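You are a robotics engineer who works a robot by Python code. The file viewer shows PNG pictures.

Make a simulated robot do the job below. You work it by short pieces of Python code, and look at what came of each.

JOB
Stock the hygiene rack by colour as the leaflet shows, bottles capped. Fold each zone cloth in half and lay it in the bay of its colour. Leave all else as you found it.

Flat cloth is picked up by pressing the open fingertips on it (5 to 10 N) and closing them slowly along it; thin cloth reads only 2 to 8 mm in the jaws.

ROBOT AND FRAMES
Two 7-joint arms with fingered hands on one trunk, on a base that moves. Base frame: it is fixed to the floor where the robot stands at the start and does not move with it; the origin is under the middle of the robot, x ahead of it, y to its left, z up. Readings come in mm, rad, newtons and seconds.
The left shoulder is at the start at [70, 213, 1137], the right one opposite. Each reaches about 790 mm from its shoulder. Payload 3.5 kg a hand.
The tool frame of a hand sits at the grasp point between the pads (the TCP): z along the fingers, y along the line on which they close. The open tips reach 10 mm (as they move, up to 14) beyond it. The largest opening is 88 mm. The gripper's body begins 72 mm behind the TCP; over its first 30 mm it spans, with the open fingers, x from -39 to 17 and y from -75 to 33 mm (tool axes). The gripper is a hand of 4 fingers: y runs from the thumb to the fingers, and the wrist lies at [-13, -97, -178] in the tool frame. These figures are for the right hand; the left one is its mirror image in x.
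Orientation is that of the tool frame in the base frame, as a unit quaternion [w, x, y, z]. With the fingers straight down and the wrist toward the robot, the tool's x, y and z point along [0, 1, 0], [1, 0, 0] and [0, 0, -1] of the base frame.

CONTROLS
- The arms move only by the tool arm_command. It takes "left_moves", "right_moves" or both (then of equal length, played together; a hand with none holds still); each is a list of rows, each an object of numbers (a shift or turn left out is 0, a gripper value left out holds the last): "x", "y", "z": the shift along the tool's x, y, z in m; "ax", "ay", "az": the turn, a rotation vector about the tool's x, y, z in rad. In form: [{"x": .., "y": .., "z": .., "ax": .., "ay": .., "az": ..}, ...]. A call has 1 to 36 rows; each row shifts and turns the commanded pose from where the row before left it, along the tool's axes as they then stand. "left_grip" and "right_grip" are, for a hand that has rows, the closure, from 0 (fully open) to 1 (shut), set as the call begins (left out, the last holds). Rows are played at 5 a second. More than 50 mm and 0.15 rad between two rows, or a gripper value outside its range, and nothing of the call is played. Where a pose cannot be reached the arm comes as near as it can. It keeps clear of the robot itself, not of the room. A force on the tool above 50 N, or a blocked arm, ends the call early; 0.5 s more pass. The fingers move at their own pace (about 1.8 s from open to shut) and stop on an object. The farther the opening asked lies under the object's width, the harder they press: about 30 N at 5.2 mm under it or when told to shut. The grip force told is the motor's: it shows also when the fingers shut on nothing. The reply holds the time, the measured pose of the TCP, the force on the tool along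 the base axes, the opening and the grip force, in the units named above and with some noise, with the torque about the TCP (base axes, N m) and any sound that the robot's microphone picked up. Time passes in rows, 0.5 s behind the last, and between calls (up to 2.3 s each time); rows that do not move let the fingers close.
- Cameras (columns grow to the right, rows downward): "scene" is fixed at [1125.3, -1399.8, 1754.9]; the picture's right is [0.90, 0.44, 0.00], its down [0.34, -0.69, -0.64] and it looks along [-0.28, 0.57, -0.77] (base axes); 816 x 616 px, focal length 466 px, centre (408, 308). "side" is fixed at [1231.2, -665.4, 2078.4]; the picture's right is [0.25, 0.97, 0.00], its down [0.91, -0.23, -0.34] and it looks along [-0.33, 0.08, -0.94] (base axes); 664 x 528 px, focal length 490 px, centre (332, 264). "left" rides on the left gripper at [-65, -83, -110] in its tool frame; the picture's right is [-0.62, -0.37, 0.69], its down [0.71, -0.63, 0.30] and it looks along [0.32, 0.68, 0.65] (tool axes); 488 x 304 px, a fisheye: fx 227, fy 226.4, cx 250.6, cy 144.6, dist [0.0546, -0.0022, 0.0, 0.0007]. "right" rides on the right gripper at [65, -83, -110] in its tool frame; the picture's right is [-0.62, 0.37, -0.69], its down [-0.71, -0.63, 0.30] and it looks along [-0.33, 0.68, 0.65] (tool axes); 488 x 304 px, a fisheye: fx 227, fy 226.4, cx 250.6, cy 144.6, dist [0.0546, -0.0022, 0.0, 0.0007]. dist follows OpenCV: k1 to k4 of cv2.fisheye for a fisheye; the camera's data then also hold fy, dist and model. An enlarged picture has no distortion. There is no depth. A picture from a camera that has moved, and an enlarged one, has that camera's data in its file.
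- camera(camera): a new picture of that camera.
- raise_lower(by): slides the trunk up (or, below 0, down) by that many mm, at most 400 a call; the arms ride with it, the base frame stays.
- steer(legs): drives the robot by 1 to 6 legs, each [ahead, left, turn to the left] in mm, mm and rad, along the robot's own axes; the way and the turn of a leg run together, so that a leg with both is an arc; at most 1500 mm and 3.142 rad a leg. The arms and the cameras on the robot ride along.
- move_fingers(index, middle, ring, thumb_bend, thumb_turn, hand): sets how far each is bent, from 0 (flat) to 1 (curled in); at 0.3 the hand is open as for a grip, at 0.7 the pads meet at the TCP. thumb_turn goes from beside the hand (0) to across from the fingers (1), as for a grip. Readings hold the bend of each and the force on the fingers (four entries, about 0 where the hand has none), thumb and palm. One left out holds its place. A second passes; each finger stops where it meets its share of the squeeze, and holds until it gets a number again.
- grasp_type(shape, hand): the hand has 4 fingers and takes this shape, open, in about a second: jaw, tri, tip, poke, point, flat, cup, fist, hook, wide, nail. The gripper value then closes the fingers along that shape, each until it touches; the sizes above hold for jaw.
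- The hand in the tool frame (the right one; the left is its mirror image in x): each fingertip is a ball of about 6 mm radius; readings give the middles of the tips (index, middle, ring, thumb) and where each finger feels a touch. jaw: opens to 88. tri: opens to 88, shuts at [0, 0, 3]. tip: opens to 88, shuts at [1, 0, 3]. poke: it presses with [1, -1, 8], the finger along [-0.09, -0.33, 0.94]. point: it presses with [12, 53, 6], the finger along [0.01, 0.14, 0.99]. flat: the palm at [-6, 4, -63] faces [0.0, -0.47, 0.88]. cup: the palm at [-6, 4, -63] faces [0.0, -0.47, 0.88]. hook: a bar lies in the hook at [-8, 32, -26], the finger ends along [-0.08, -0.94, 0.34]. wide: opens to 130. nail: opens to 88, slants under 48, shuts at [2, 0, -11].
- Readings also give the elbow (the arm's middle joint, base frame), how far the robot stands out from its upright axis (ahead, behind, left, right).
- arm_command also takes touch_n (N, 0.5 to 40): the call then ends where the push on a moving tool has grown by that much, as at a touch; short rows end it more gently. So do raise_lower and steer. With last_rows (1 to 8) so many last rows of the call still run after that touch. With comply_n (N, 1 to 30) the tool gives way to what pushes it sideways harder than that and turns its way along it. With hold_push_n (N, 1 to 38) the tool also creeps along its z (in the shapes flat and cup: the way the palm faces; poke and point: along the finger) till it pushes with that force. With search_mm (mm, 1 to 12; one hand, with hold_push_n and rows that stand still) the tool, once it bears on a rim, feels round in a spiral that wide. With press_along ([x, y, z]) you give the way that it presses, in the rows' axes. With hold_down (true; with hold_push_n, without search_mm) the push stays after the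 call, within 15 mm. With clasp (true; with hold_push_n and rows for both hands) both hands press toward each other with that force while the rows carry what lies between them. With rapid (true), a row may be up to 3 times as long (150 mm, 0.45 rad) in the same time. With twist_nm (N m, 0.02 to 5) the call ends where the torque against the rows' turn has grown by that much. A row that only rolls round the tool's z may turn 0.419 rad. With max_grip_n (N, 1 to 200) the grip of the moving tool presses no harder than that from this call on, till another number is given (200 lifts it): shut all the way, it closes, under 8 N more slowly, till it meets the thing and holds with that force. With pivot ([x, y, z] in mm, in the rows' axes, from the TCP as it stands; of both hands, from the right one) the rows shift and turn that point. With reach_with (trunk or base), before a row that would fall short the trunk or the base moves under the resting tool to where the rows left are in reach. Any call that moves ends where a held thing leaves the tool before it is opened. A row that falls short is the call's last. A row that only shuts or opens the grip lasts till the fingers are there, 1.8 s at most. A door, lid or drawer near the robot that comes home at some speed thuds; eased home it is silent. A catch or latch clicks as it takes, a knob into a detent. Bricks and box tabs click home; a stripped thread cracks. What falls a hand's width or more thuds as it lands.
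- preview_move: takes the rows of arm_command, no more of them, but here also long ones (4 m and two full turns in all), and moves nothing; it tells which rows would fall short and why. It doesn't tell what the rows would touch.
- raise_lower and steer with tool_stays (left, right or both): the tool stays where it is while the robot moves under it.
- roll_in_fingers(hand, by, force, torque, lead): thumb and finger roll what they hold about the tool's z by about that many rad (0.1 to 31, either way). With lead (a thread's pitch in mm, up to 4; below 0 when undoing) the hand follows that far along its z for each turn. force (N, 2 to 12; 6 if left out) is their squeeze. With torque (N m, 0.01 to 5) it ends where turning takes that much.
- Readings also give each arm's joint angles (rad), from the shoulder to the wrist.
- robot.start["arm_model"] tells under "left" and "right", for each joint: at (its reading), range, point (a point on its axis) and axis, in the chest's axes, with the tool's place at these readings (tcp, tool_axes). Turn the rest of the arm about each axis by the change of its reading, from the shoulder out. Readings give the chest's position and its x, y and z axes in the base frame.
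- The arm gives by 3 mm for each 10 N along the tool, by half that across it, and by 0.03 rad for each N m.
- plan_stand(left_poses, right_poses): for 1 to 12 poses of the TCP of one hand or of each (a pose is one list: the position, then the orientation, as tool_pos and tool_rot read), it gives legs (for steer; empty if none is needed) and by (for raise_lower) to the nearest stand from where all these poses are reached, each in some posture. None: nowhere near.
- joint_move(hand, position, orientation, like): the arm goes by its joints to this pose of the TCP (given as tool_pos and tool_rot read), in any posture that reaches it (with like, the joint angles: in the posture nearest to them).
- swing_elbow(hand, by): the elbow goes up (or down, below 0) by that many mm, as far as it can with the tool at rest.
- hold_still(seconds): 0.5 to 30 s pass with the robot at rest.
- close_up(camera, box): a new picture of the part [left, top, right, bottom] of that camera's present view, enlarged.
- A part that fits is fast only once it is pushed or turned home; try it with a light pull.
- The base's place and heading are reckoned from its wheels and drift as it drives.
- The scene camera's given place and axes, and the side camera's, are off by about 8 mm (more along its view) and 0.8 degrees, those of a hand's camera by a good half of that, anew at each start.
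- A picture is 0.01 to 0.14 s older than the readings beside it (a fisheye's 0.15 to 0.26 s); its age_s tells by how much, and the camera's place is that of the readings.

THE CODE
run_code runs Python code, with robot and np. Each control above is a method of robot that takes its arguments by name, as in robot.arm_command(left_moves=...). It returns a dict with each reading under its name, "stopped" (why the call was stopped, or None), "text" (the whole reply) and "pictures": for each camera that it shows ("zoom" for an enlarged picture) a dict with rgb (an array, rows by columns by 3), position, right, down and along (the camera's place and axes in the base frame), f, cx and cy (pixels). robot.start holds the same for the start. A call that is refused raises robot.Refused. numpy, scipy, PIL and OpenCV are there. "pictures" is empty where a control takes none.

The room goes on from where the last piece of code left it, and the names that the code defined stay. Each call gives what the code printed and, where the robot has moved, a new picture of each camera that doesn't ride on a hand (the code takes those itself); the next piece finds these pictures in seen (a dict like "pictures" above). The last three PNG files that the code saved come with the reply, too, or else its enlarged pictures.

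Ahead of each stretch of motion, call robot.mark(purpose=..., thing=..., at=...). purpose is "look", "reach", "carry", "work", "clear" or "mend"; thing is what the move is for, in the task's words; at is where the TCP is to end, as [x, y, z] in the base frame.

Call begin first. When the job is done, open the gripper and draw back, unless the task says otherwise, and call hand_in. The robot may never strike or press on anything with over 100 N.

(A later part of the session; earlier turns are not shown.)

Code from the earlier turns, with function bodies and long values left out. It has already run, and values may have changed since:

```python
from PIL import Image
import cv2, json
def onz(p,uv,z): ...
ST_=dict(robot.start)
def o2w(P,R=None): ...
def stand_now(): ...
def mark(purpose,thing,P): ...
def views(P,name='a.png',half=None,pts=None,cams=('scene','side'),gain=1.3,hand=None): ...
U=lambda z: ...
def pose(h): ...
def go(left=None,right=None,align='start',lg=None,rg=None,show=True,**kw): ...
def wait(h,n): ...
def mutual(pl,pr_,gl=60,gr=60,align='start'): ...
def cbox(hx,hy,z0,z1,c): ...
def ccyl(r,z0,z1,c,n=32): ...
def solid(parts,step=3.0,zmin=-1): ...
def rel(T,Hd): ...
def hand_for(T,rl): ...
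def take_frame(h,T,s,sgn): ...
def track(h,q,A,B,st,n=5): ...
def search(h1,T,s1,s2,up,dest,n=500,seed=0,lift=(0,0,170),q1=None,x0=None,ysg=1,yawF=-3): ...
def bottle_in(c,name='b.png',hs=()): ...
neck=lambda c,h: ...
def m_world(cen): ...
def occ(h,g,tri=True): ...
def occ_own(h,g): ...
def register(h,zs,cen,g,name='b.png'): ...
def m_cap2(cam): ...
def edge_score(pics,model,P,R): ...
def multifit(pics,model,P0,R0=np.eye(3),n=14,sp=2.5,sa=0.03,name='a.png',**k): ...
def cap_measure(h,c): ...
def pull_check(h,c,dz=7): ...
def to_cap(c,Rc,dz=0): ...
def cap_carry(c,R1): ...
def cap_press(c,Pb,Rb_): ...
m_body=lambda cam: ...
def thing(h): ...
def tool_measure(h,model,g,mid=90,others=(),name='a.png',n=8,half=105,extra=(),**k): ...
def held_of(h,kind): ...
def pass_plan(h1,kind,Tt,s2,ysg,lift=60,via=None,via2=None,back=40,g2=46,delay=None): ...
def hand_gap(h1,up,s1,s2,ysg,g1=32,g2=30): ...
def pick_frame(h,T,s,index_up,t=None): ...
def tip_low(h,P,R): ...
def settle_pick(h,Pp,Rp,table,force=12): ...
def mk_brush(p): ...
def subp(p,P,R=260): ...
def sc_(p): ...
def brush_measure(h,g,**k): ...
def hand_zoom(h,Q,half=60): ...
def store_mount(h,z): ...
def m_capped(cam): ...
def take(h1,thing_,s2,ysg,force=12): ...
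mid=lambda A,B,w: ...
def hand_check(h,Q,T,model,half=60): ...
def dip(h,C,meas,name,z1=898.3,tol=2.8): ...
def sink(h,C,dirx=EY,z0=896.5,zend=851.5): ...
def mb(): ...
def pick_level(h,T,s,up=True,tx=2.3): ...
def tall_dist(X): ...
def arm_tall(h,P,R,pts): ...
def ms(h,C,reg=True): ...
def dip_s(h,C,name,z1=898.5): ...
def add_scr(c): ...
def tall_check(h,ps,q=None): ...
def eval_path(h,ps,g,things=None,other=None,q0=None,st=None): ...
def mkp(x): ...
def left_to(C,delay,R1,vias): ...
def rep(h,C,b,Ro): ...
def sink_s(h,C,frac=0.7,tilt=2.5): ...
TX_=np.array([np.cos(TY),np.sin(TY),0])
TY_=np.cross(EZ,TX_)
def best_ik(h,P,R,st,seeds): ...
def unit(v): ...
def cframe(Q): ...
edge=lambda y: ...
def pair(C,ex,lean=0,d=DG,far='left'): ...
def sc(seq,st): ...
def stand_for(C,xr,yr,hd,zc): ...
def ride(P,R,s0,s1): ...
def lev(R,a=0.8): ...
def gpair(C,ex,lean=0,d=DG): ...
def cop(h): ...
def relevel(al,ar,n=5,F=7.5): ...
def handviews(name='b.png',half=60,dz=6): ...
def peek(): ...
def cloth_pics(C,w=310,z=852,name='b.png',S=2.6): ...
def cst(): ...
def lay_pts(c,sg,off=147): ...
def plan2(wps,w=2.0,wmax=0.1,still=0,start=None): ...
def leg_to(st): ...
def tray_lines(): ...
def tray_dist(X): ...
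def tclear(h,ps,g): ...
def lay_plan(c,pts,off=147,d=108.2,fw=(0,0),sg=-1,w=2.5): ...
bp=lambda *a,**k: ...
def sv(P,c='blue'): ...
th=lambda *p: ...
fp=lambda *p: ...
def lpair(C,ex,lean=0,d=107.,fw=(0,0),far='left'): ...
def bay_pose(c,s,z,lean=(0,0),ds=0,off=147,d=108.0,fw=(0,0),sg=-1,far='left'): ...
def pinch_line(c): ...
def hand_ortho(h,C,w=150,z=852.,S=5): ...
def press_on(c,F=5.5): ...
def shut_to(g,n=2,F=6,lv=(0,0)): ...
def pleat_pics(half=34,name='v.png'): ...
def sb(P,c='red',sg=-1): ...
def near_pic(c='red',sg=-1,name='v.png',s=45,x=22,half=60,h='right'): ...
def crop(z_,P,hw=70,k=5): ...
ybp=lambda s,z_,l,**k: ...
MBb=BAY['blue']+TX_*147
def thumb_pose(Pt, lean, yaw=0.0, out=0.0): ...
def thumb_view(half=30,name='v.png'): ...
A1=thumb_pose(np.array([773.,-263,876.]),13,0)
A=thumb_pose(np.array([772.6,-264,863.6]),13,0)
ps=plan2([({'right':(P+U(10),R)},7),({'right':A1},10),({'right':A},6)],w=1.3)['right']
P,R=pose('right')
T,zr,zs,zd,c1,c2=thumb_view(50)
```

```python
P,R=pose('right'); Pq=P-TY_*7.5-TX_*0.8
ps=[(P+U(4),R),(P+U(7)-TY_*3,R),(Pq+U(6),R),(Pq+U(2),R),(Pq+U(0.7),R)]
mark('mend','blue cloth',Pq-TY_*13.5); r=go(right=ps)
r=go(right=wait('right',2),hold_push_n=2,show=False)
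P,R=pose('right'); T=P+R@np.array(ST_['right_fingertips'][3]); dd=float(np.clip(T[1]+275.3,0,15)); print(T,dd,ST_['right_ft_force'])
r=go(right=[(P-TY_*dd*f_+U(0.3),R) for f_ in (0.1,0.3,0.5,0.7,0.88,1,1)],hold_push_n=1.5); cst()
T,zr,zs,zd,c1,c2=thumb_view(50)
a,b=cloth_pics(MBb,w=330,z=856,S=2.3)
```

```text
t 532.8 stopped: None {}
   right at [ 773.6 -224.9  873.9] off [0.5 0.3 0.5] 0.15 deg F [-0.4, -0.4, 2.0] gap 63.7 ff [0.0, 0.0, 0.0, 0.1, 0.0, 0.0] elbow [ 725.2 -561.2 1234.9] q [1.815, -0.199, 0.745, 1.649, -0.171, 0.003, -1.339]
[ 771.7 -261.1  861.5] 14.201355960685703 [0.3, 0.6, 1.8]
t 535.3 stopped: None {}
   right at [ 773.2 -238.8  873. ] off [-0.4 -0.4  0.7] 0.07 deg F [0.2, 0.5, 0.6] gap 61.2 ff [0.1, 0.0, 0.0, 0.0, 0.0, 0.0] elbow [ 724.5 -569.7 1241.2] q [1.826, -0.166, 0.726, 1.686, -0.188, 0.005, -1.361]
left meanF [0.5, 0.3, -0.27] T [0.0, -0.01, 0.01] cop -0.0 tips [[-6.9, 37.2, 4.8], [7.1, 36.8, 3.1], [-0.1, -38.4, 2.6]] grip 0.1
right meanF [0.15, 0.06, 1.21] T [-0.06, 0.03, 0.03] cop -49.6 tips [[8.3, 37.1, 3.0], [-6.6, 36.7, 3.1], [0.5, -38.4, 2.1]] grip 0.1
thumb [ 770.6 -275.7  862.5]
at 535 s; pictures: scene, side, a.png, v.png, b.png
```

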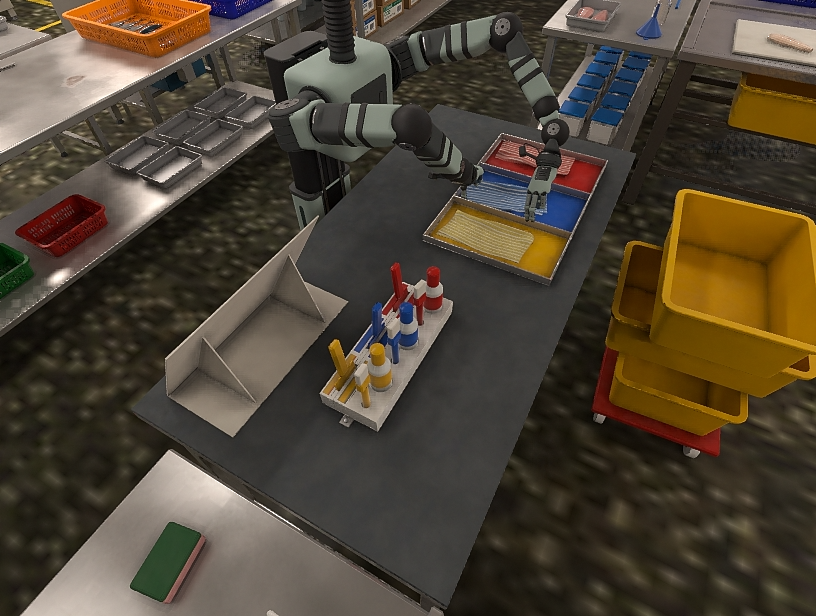

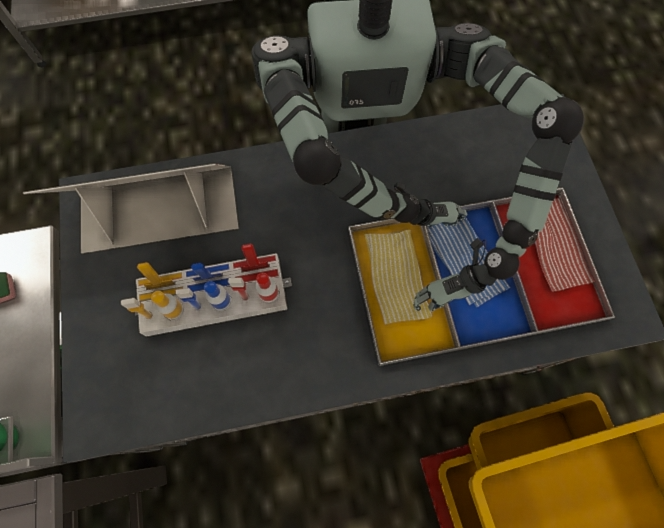

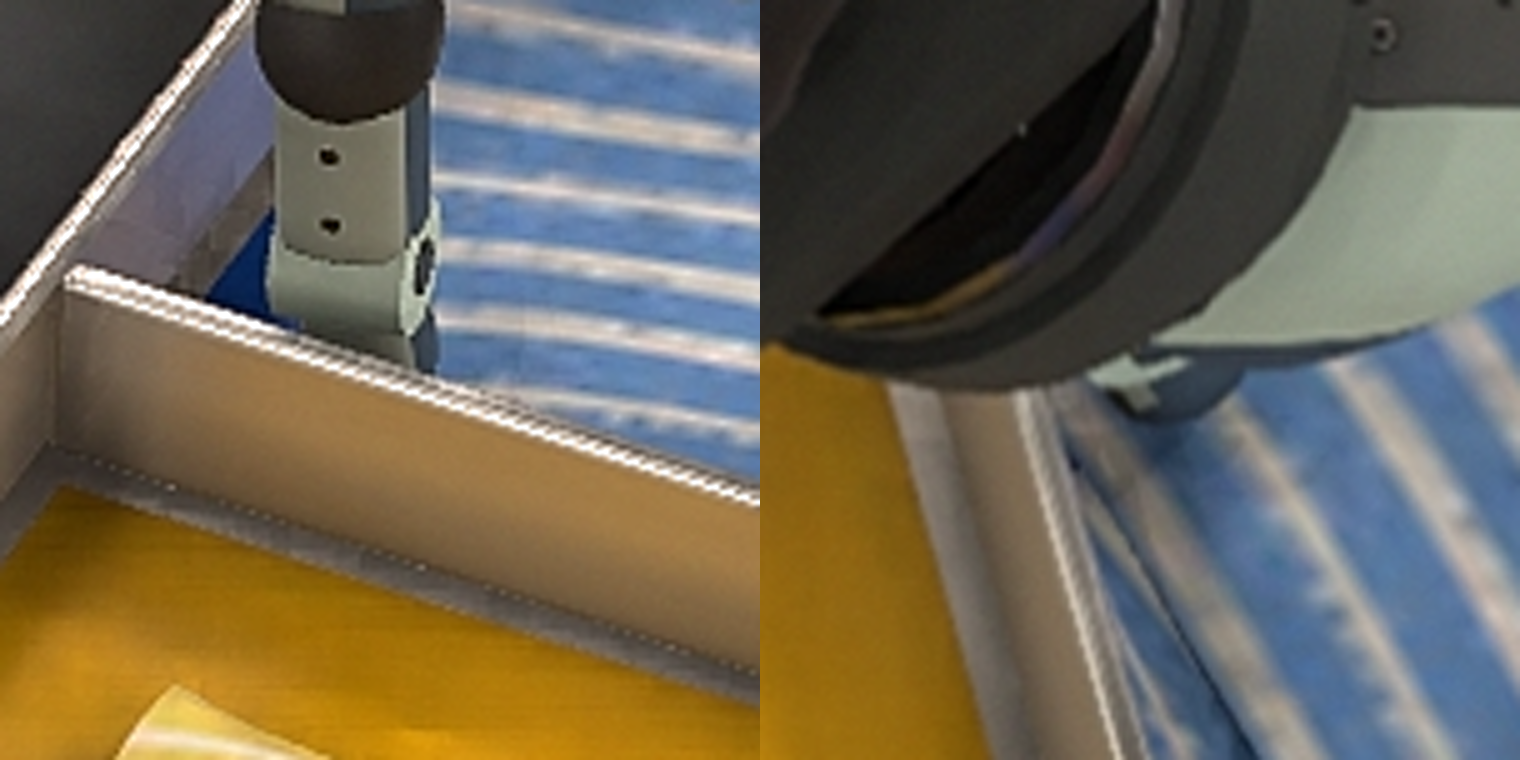

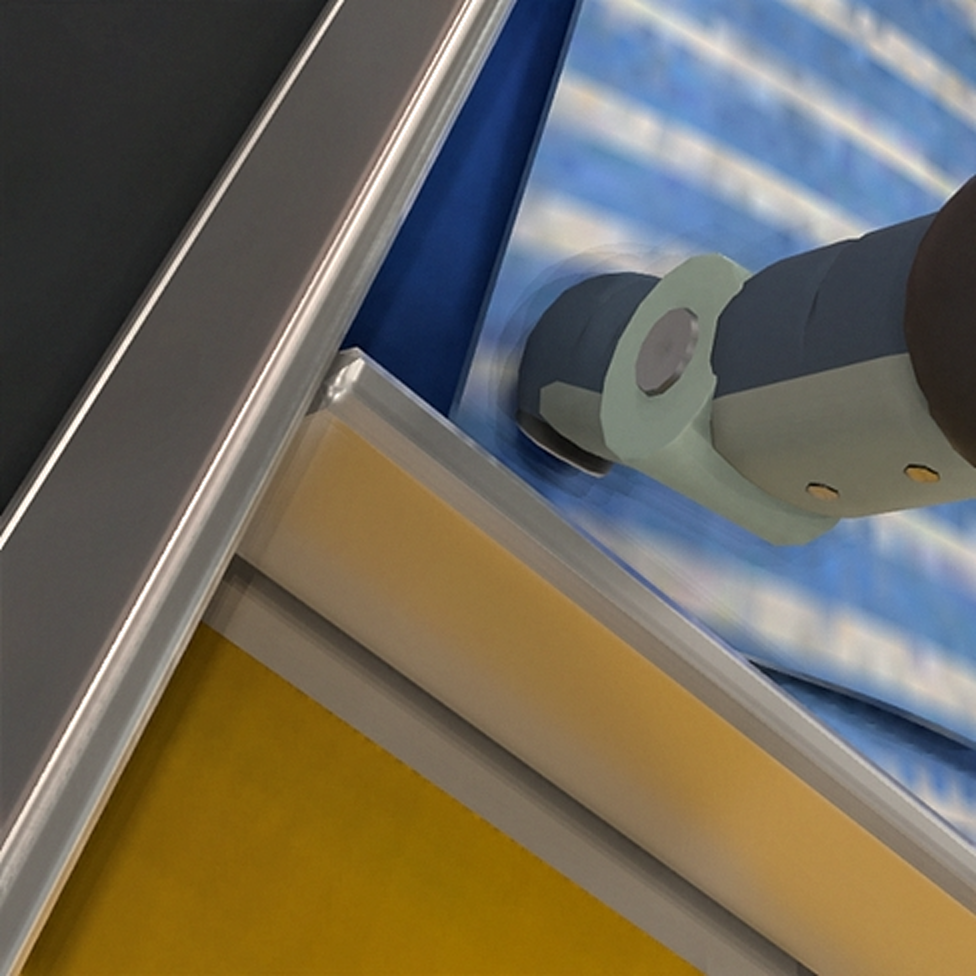

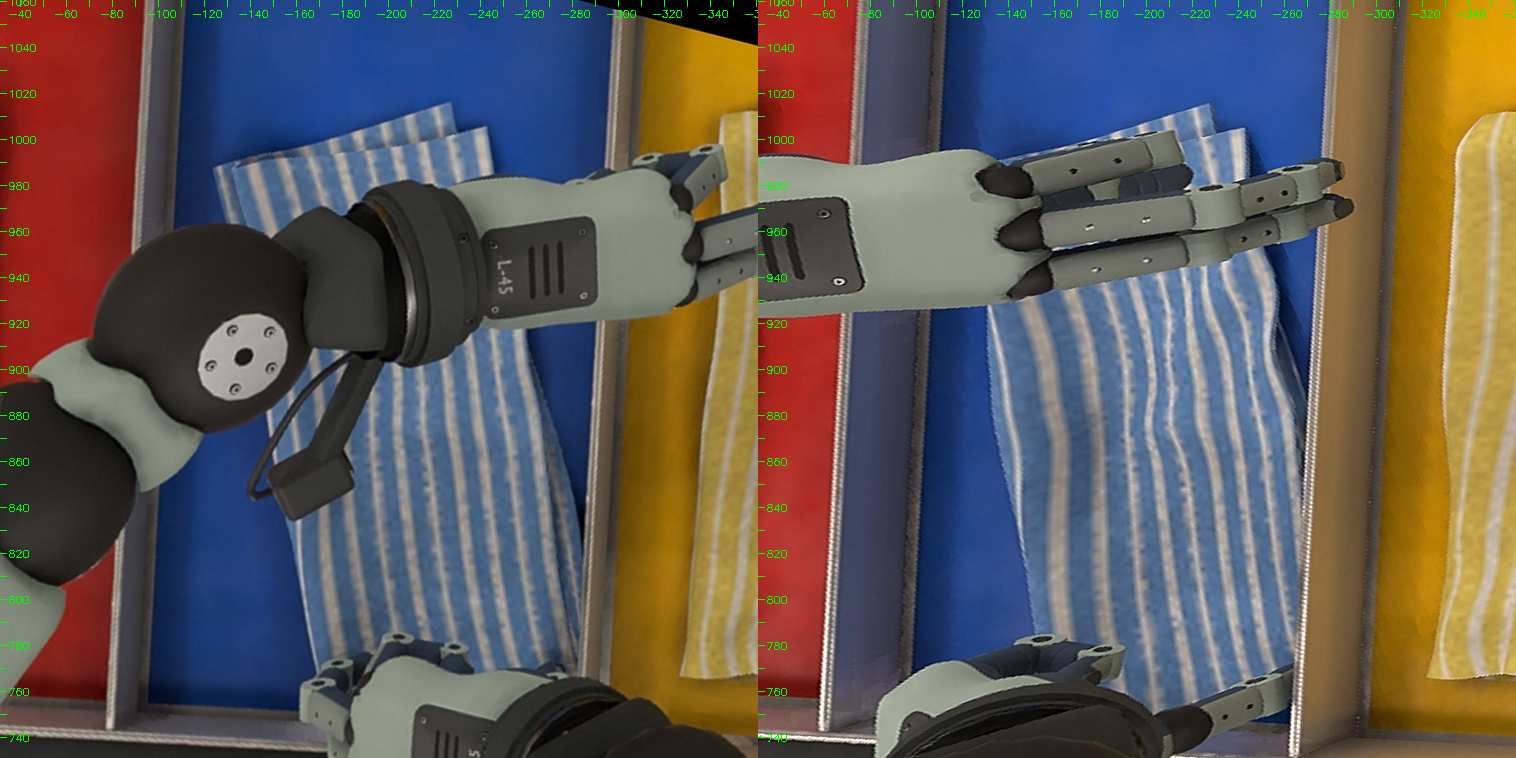

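```python
zr=hand_zoom('right',np.array([757.,-195,860]),45)
Image.fromarray(cv2.resize(np.clip(zr['rgb']*1.4,0,255).astype(np.uint8),None,fx=2,fy=2,interpolation=cv2.INTER_CUBIC)).save('v.png')
```

```text
at 535 s; pictures: v.png
```

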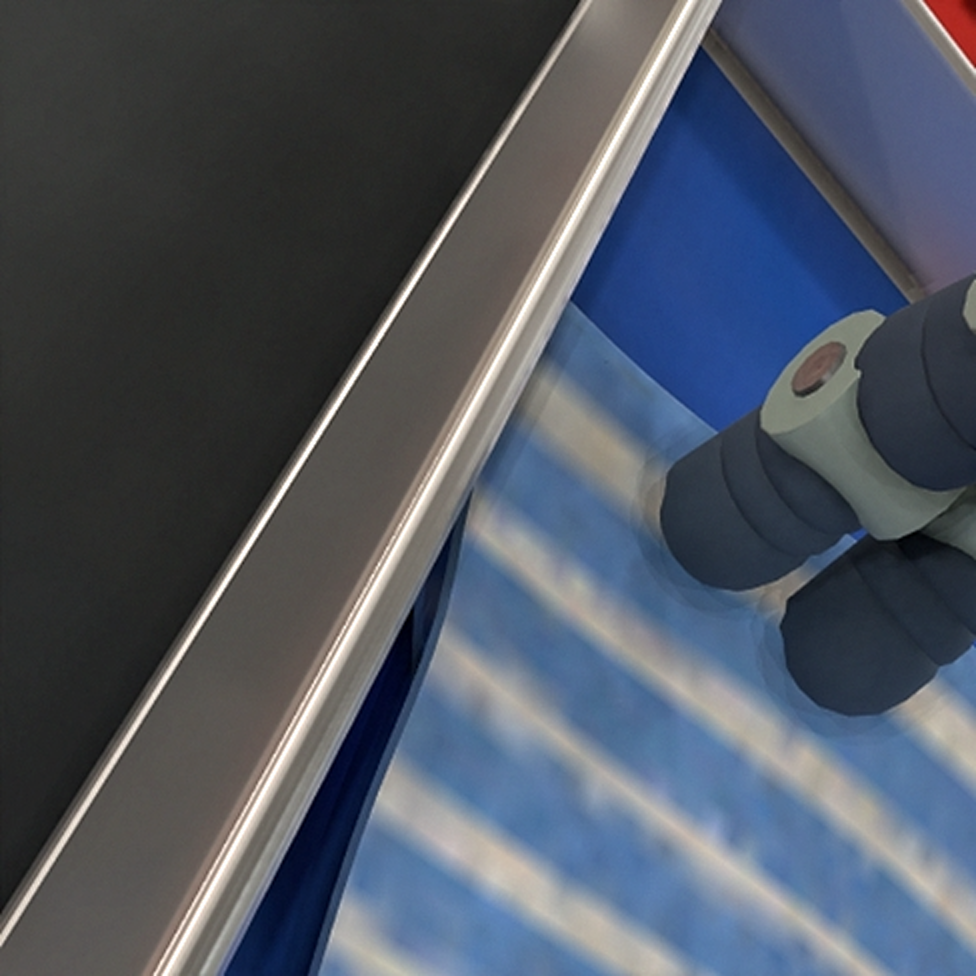

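```python
P,R=pose('right'); dv=TY_*24+TX_*6
ps=[(P,R)]*3+[(P+dv*f_,R) for f_ in (0.06,0.2,0.38,0.56,0.74,0.9,1,1)]
mark('mend','blue cloth',P+dv); r=go(right=ps,hold_push_n=4.5); cst()
T,zr,zs,zd,c1,c2=thumb_view(60)
a,b=cloth_pics(MBb,w=330,z=856,S=2.3)
```

```text
t 538.0 stopped: None {}
   right at [ 780.4 -215.6  873.3] off [-0.  -0.5  0.3] 0.05 deg F [0.1, 0.8, 3.6] gap 64.2 ff [0.1, 0.0, 0.1, 0.0, 0.0, 0.0] elbow [ 721.7 -550.9 1233.6] q [1.806, -0.227, 0.749, 1.597, -0.164, -0.021, -1.319]
left meanF [0.5, 0.3, -0.27] T [-0.01, 0.03, -0.01] cop 10.0 tips [[-6.9, 37.2, 4.8], [7.1, 36.8, 3.1], [-0.1, -38.4, 2.6]] grip 0.0
right meanF [0.15, 0.06, 1.21] T [-0.16, -0.01, -0.03] cop -132.2 tips [[8.3, 37.1, 3.0], [-6.6, 36.7, 3.1], [0.1, -37.0, 2.8]] grip 0.0
thumb [ 778.3 -251.   862.4]
at 538 s; pictures: scene, side, a.png, v.png, b.png
```

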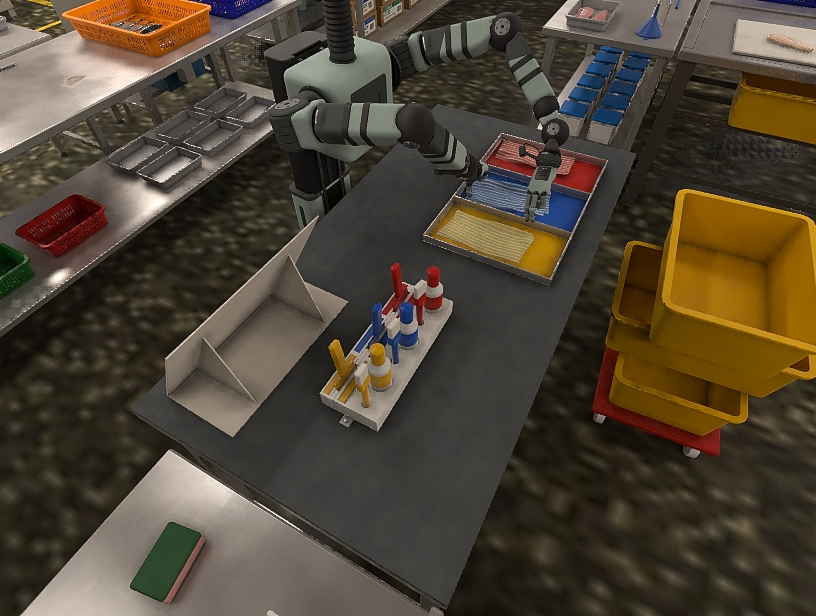

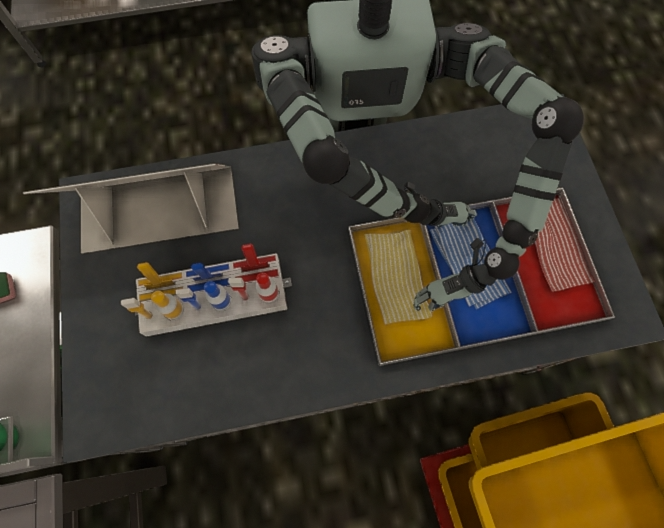

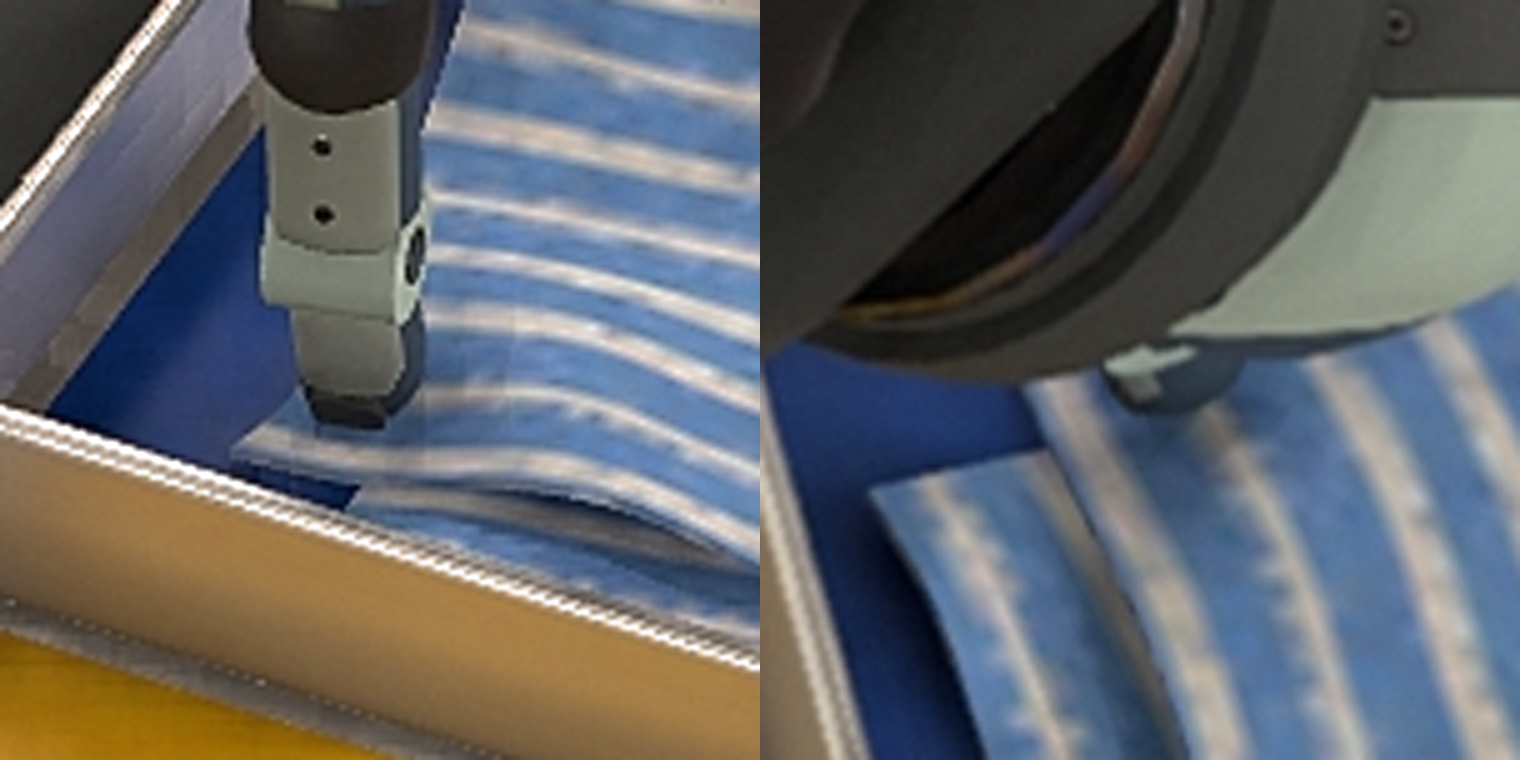

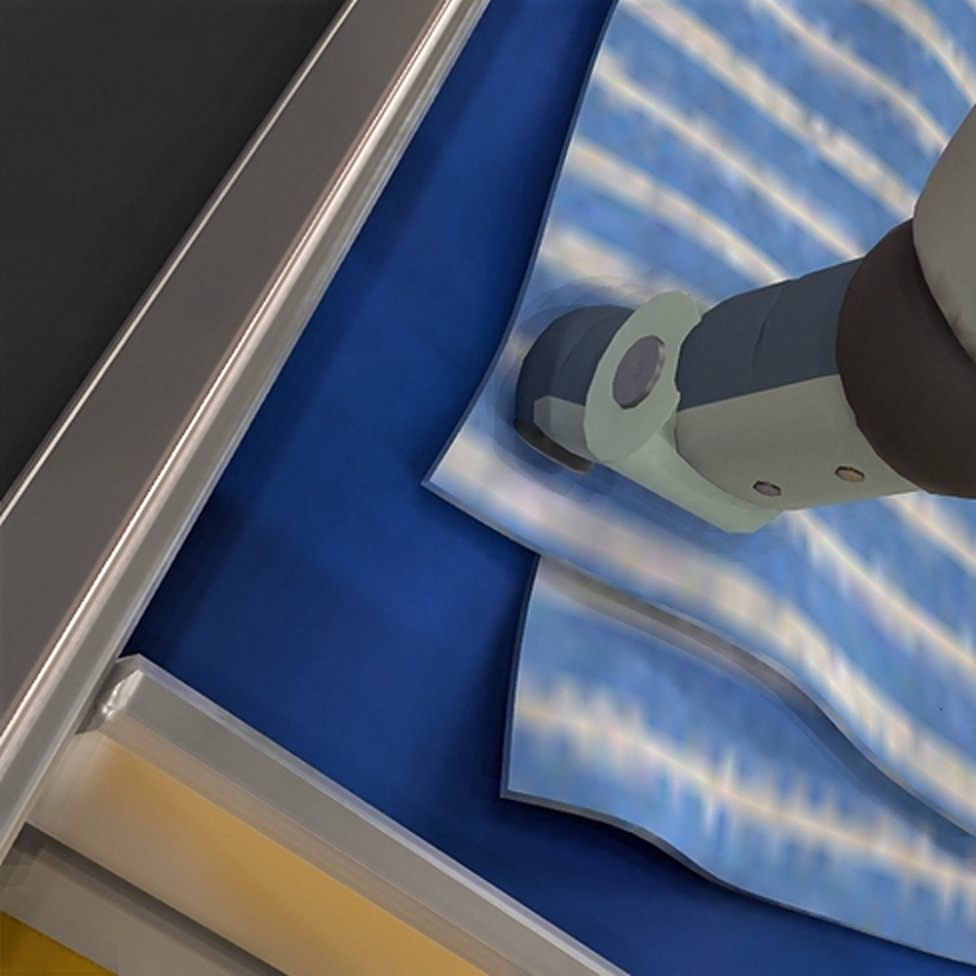

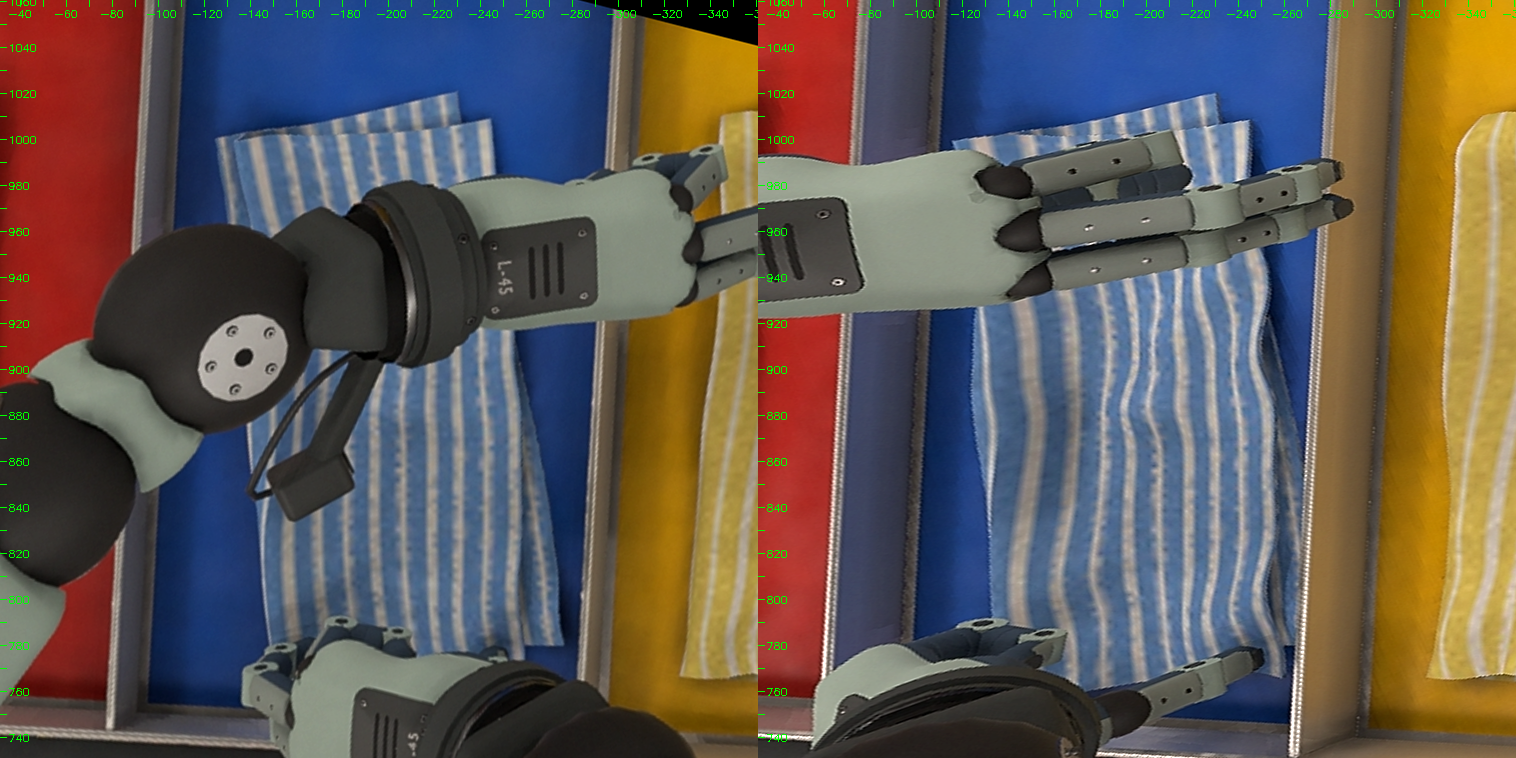

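```python
P,R=pose('right'); T=P+R@np.array(ST_['right_fingertips'][3]); dd=float(np.clip(T[1]+276.0,0,26)); print(dd)
ps=[(P-TY_*dd*f_-TX_*1.5*f_+U(0.4),R) for f_ in (0.05,0.18,0.34,0.5,0.65,0.79,0.92,1,1)]
mark('mend','blue cloth',ps[-1][0]); r=go(right=ps,hold_push_n=1.5); cst()
T,zr,zs,zd,c1,c2=thumb_view(55)
a,b=cloth_pics(MBb,w=330,z=856,S=2.3)
```

```text
25.005138748546187
t 540.1 stopped: None {}
   right at [ 778.8 -239.9  874.2] off [1.2 0.6 0.5] 0.08 deg F [0.4, 0.6, 2.1] gap 61.6 ff [0.0, 0.0, 0.0, 0.1, 0.1, 0.0] elbow [ 724.4 -569.2 1239.7] q [1.827, -0.168, 0.717, 1.67, -0.197, -0.009, -1.356]
left meanF [0.5, 0.3, -0.27] T [0.04, 0.01, -0.04] cop -40.0 tips [[-6.9, 37.2, 4.8], [7.1, 36.8, 3.1], [-0.1, -38.4, 2.6]] grip 0.1
right meanF [0.15, 0.06, 1.21] T [-0.07, 0.01, 0.0] cop -57.9 tips [[8.3, 37.1, 3.0], [-6.6, 36.7, 3.1], [-0.1, -37.2, 2.5]] grip 0.0
thumb [ 776.9 -275.6  863.5]
at 540 s; pictures: scene, side, a.png, v.png, b.png
```

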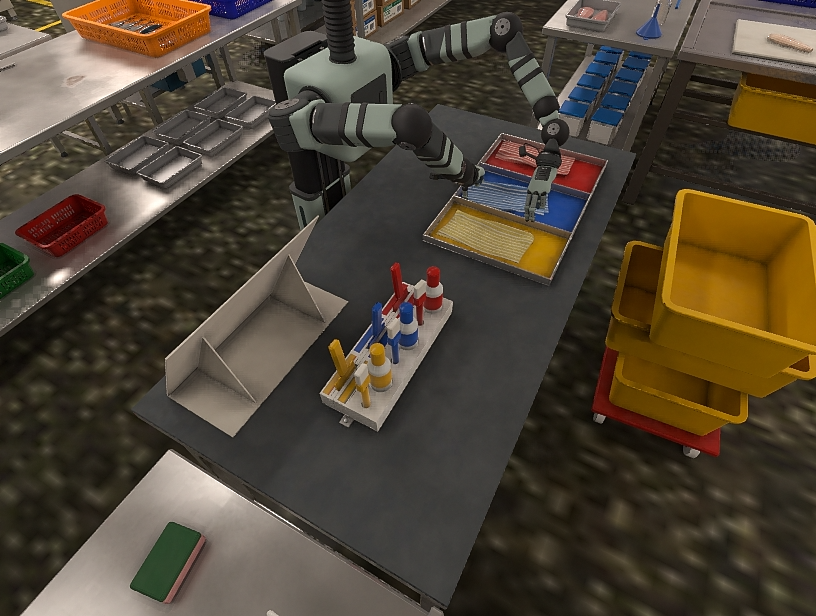

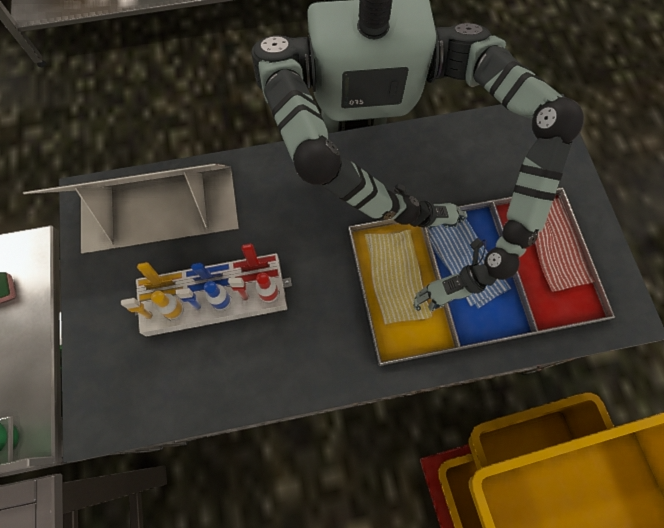

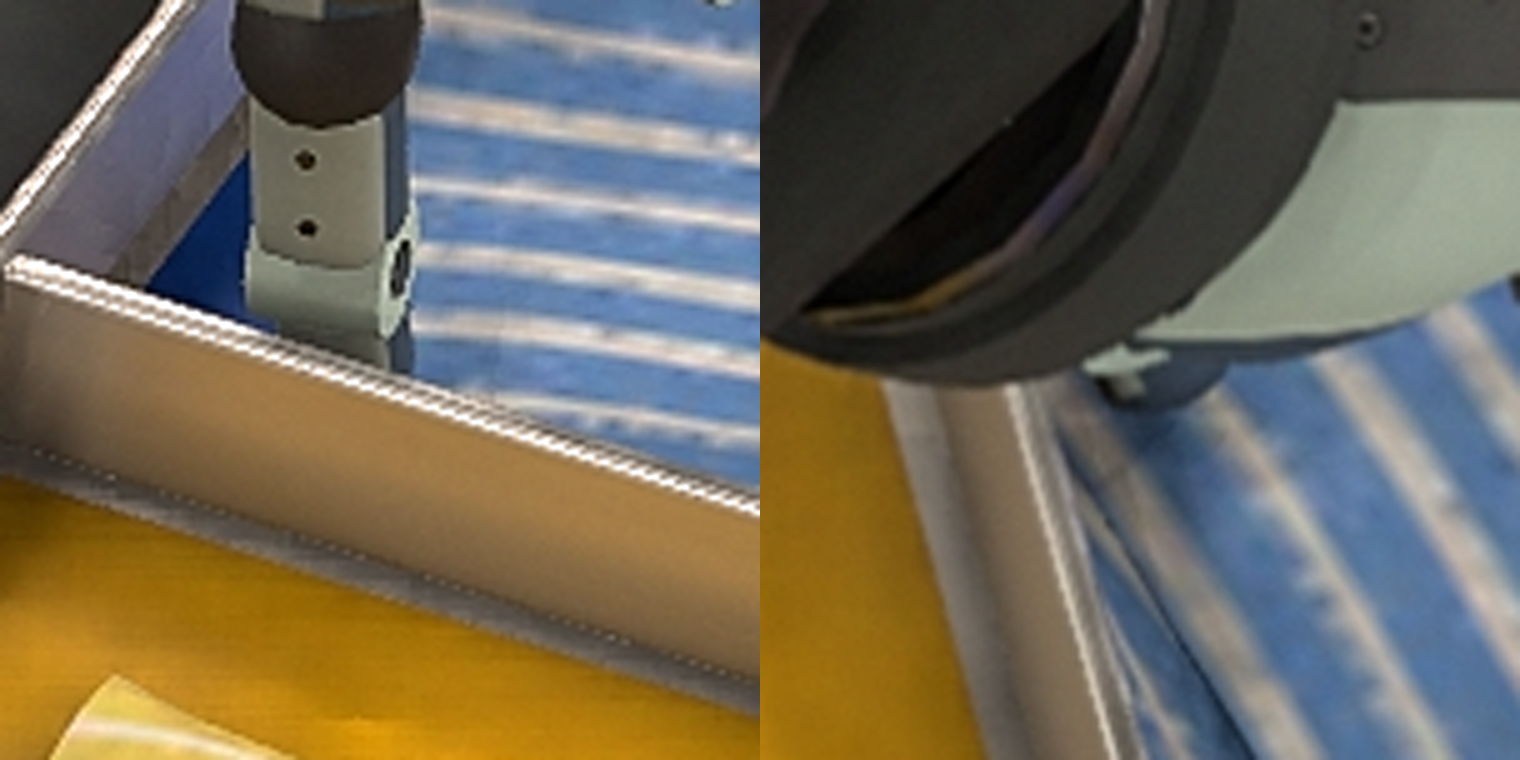

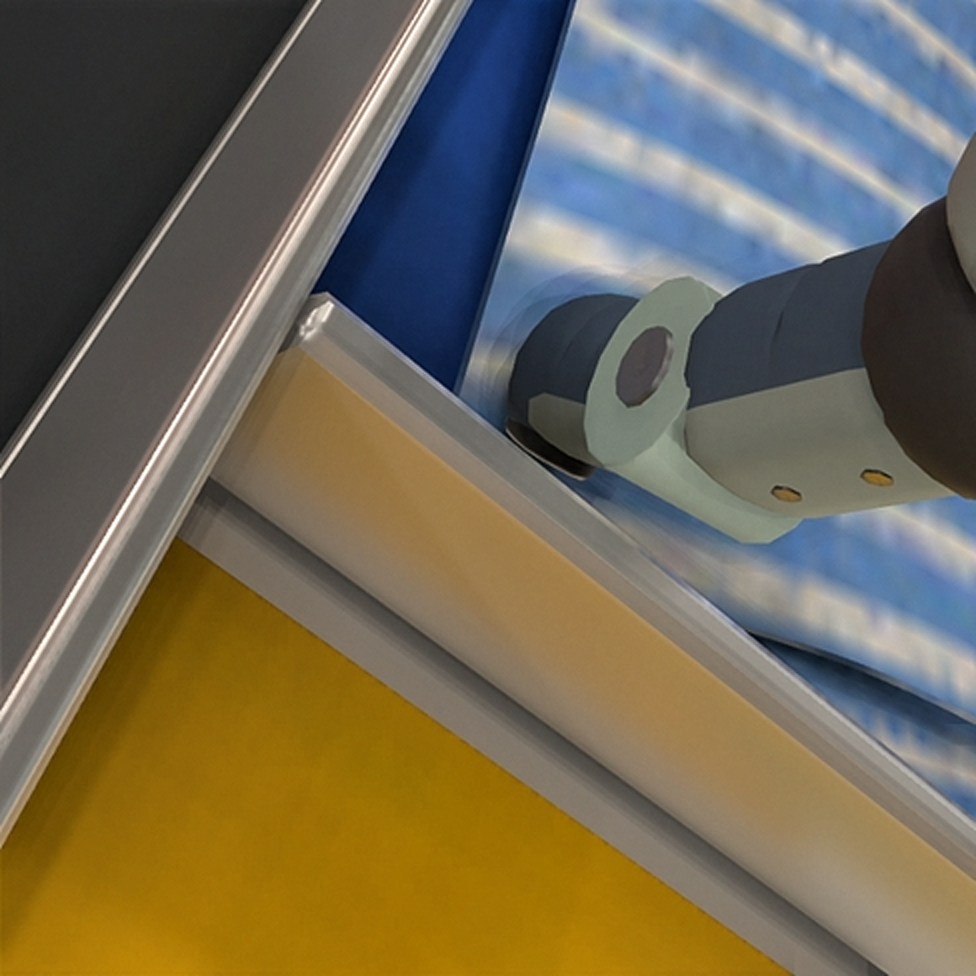

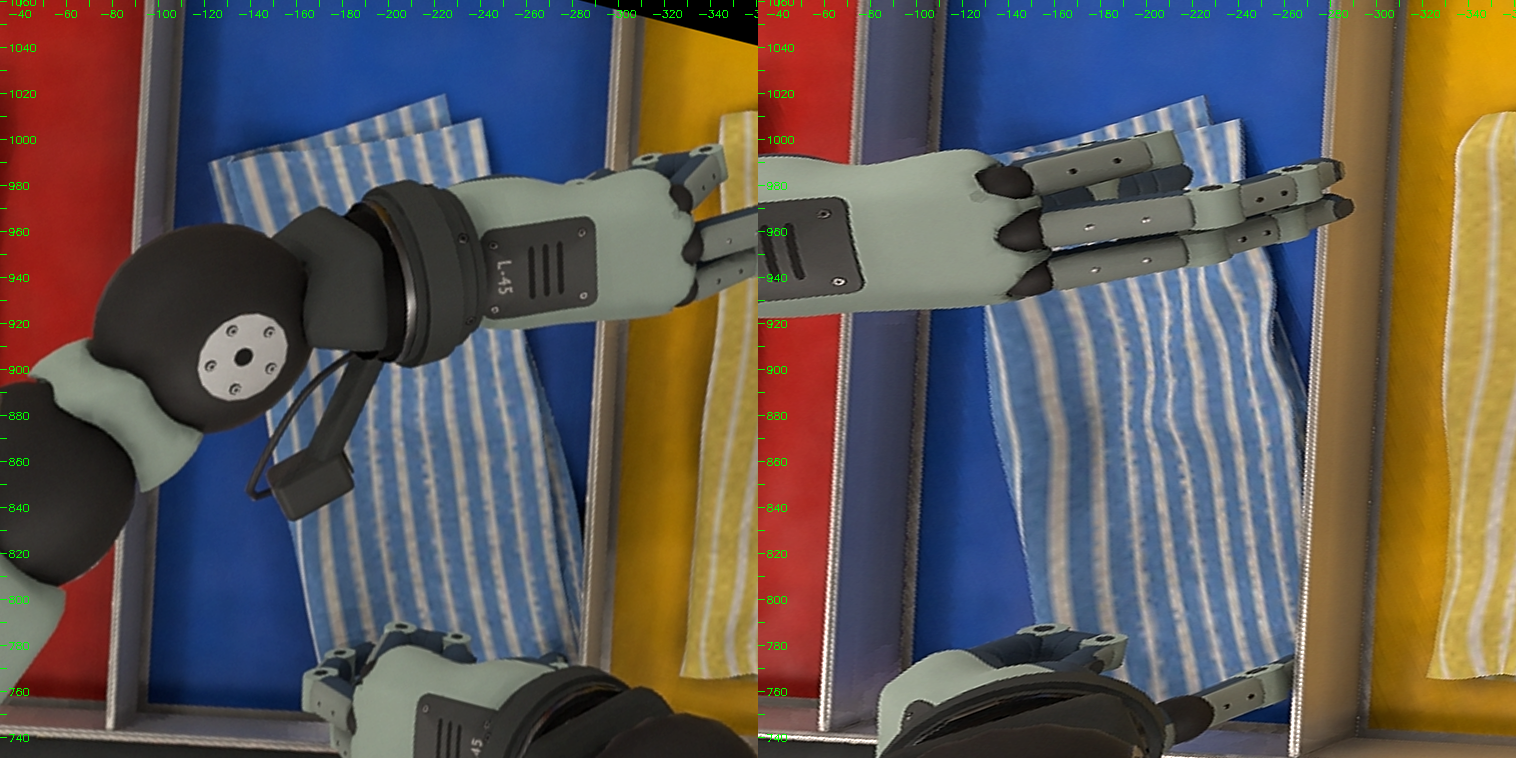

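```python
for h in ('left','right'):
    print(h, pose(h))
print(stand_now())
```

```text
left (array([ 997.1, -359.8,  949. ]), array([[ 1. , -0.1,  0.2],
       [-0. , -1. , -0.2],
       [ 0.2,  0.1, -1. ]]))
right (array([ 778.8, -239.9,  874.2]), array([[-1. ,  0.1,  0. ],
       [ 0.1,  1. ,  0.2],
       [-0. ,  0.2, -1. ]]))
(np.float64(404.78037480601586), np.float64(-369.41095920923794), np.float64(-0.15314305424938515), np.float64(1189.5301771402676))
at 540 s; pictures: none, as the robot has not moved
```

```python
np.set_printoptions(precision=3,suppress=True)
Pl,Rl=pose('left'); Pr,Rr=pose('right')
print(Rl,Rr)
print(ST_['left_joint angles'],ST_['right_joint angles'])
print('elbows',o2w(ST_['left_elbow']),o2w(ST_['right_elbow']))
for dl,dr in [((-130,130,90),(-70,-70,130)),((-150,200,80),(-60,-60,130)),((-100,150,80),(-80,-40,140))]:
    ps=plan2([({'left':(Pl+np.array([0,0,15.]),Rl),'right':(Pr+np.array([0,1.5,22.]),Rr)},7),
              ({'left':(Pl+np.array([0,0,35.])+0.25*np.array([dl[0],dl[1],0.]),Rl),'right':(Pr+np.array([0,0,70.]),Rr)},20),
              ({'left':(Pl+np.array(dl,float),Rl),'right':(Pr+np.array(dr,float),Rr)},30)],w=2.0)
    print(dl,dr,len(ps['left']))
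    for h in ('left','right'):
        print('  ',h,eval_path(h,ps[h],65),tclear(h,ps[h][3:],65))
    try: print('  mutual',mutual(ps['left'],ps['right']))
    except Exception as e: print('mut err',e)
```

```text
[[ 0.985 -0.053  0.165]
 [-0.027 -0.988 -0.154]
 [ 0.171  0.148 -0.974]] [[-0.998  0.055  0.015]
 [ 0.057  0.974  0.22 ]
 [-0.003  0.221 -0.975]]
[1.986, 0.429, 0.504, 1.382, -0.208, -0.555, -1.597] [1.827, -0.168, 0.717, 1.67, -0.197, -0.009, -1.356]
elbows [ 778.725 -102.816 1277.53 ] [ 724.356 -569.243 1239.73 ]
(-130, 130, 90) (-70, -70, 130) 13
   left {'e': np.float64(0.07691417359482362), 'q2': np.float64(0.41603061933536795), 'q4': np.float64(2.042017887810984), 'stand': np.float64(607.34386796534), 'tall': np.float64(330.7786033736201), 'thing': 1000000000.0, 'lim': np.float64(0.2642052619020818), 'dq': np.float64(2.7826871146749776), 'q': array([ 2.703,  0.811,  0.095,  2.042, -0.05 , -0.591, -1.794])} (74.8, 949.3)
   right {'e': np.float64(0.10824671828276003), 'q2': np.float64(-0.15518591303717308), 'q4': np.float64(2.22587404474708), 'stand': np.float64(309.52588459816843), 'tall': np.float64(234.8505180235457), 'thing': 1000000000.0, 'lim': np.float64(0.24624408696282693), 'dq': np.float64(1.7045148517410833), 'q': array([ 2.266,  0.152,  0.802,  2.226, -0.152,  0.029, -1.255])} (9.7, 879.3)
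hand to hand (64, 6)
  mutual 64
(-150, 200, 80) (-60, -60, 130) 15
   left {'e': np.float64(0.10148388584896559), 'q2': np.float64(0.41604117480304487), 'q4': np.float64(2.044361093309806), 'stand': np.float64(607.3438005146897), 'tall': np.float64(330.7812597718973), 'thing': 1000000000.0, 'lim': np.float64(0.0702680031536933), 'dq': np.float64(3.6204716425749828), 'q': array([ 2.897,  0.893, -0.188,  2.044, -0.028, -0.718, -1.964])} (74.8, 949.4)
   right {'e': np.float64(0.11375072806543118), 'q2': np.float64(-0.15516001816145725), 'q4': np.float64(2.1718313434020273), 'stand': np.float64(309.52589609492753), 'tall': np.float64(234.8734759555914), 'thing': 1000000000.0, 'lim': np.float64(0.24626998183854276), 'dq': np.float64(1.6186770252338387), 'q': array([ 2.251,  0.124,  0.817,  2.172, -0.147,  0.008, -1.237])} (9.8, 879.5)
hand to hand (64, 7)
  mutual 64
(-100, 150, 80) (-80, -40, 140) 13
   left {'e': np.float64(0.058179781528966475), 'q2': np.float64(0.41602146010114327), 'q4': np.float64(1.89731833747166), 'stand': np.float64(607.3438822744907), 'tall': np.float64(330.7763011913471), 'thing': 1000000000.0, 'lim': np.float64(0.3608057128330029), 'dq': np.float64(2.520248967073394), 'q': array([ 2.606,  0.806,  0.101,  1.897, -0.093, -0.67 , -1.819])} (74.5, 948.9)
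   right {'e': np.float64(0.10358754713801456), 'q2': np.float64(-0.15520837752116773), 'q4': np.float64(2.2034240760225443), 'stand': np.float64(309.52587135098156), 'tall': np.float64(234.83060658352548), 'thing': 1000000000.0, 'lim': np.float64(0.24622162247883228), 'dq': np.float64(1.8678685105996662), 'q': array([ 2.283,  0.078,  0.888,  2.203, -0.114,  0.064, -1.156])} (9.2, 878.6)
hand to hand (72, 6)
  mutual 72
at 540 s; pictures: none, as the robot has not moved
```

```python
ps=plan2([({'left':(Pl+np.array([-6,9,12.]),Rl),'right':(Pr+np.array([0,1.5,16.]),Rr)},6),
          ({'left':(Pl+np.array([-35,50,40.]),Rl),'right':(Pr+np.array([0,0,50.]),Rr)},20)],w=2.0)
mark('clear','blue zone cloth',ps['right'][-1][0])
r=go(left=ps['left'],right=ps['right'])
cloth_pics(MBb,w=330,z=856,S=2.3)
views(Pr,'a.png',120)
```

```text
t 542.8 stopped: None {}
   left at [ 961.995 -309.412  988.457] off [-0.269  1.167 -1.64 ] 0.02 deg F [0.3, 0.2, -0.1] gap 64.8 ff [0.1, 0.1, 0.0, 0.0, 0.0, 0.0] elbow [ 743.669  -59.221 1320.63 ] q [2.21, 0.572, 0.391, 1.625, -0.188, -0.56, -1.649]
   right at [ 778.497 -240.143  923.526] off [-0.778 -0.728 -1.852] 0.14 deg F [0.4, 0.5, 0.8] gap 61.6 ff [0.1, 0.1, 0.0, 0.1, 0.1, 0.1] elbow [ 717.119 -579.985 1279.93 ] q [1.962, -0.131, 0.777, 1.751, -0.173, -0.037, -1.281]
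at 543 s; pictures: scene, side, b.png, a.png
```

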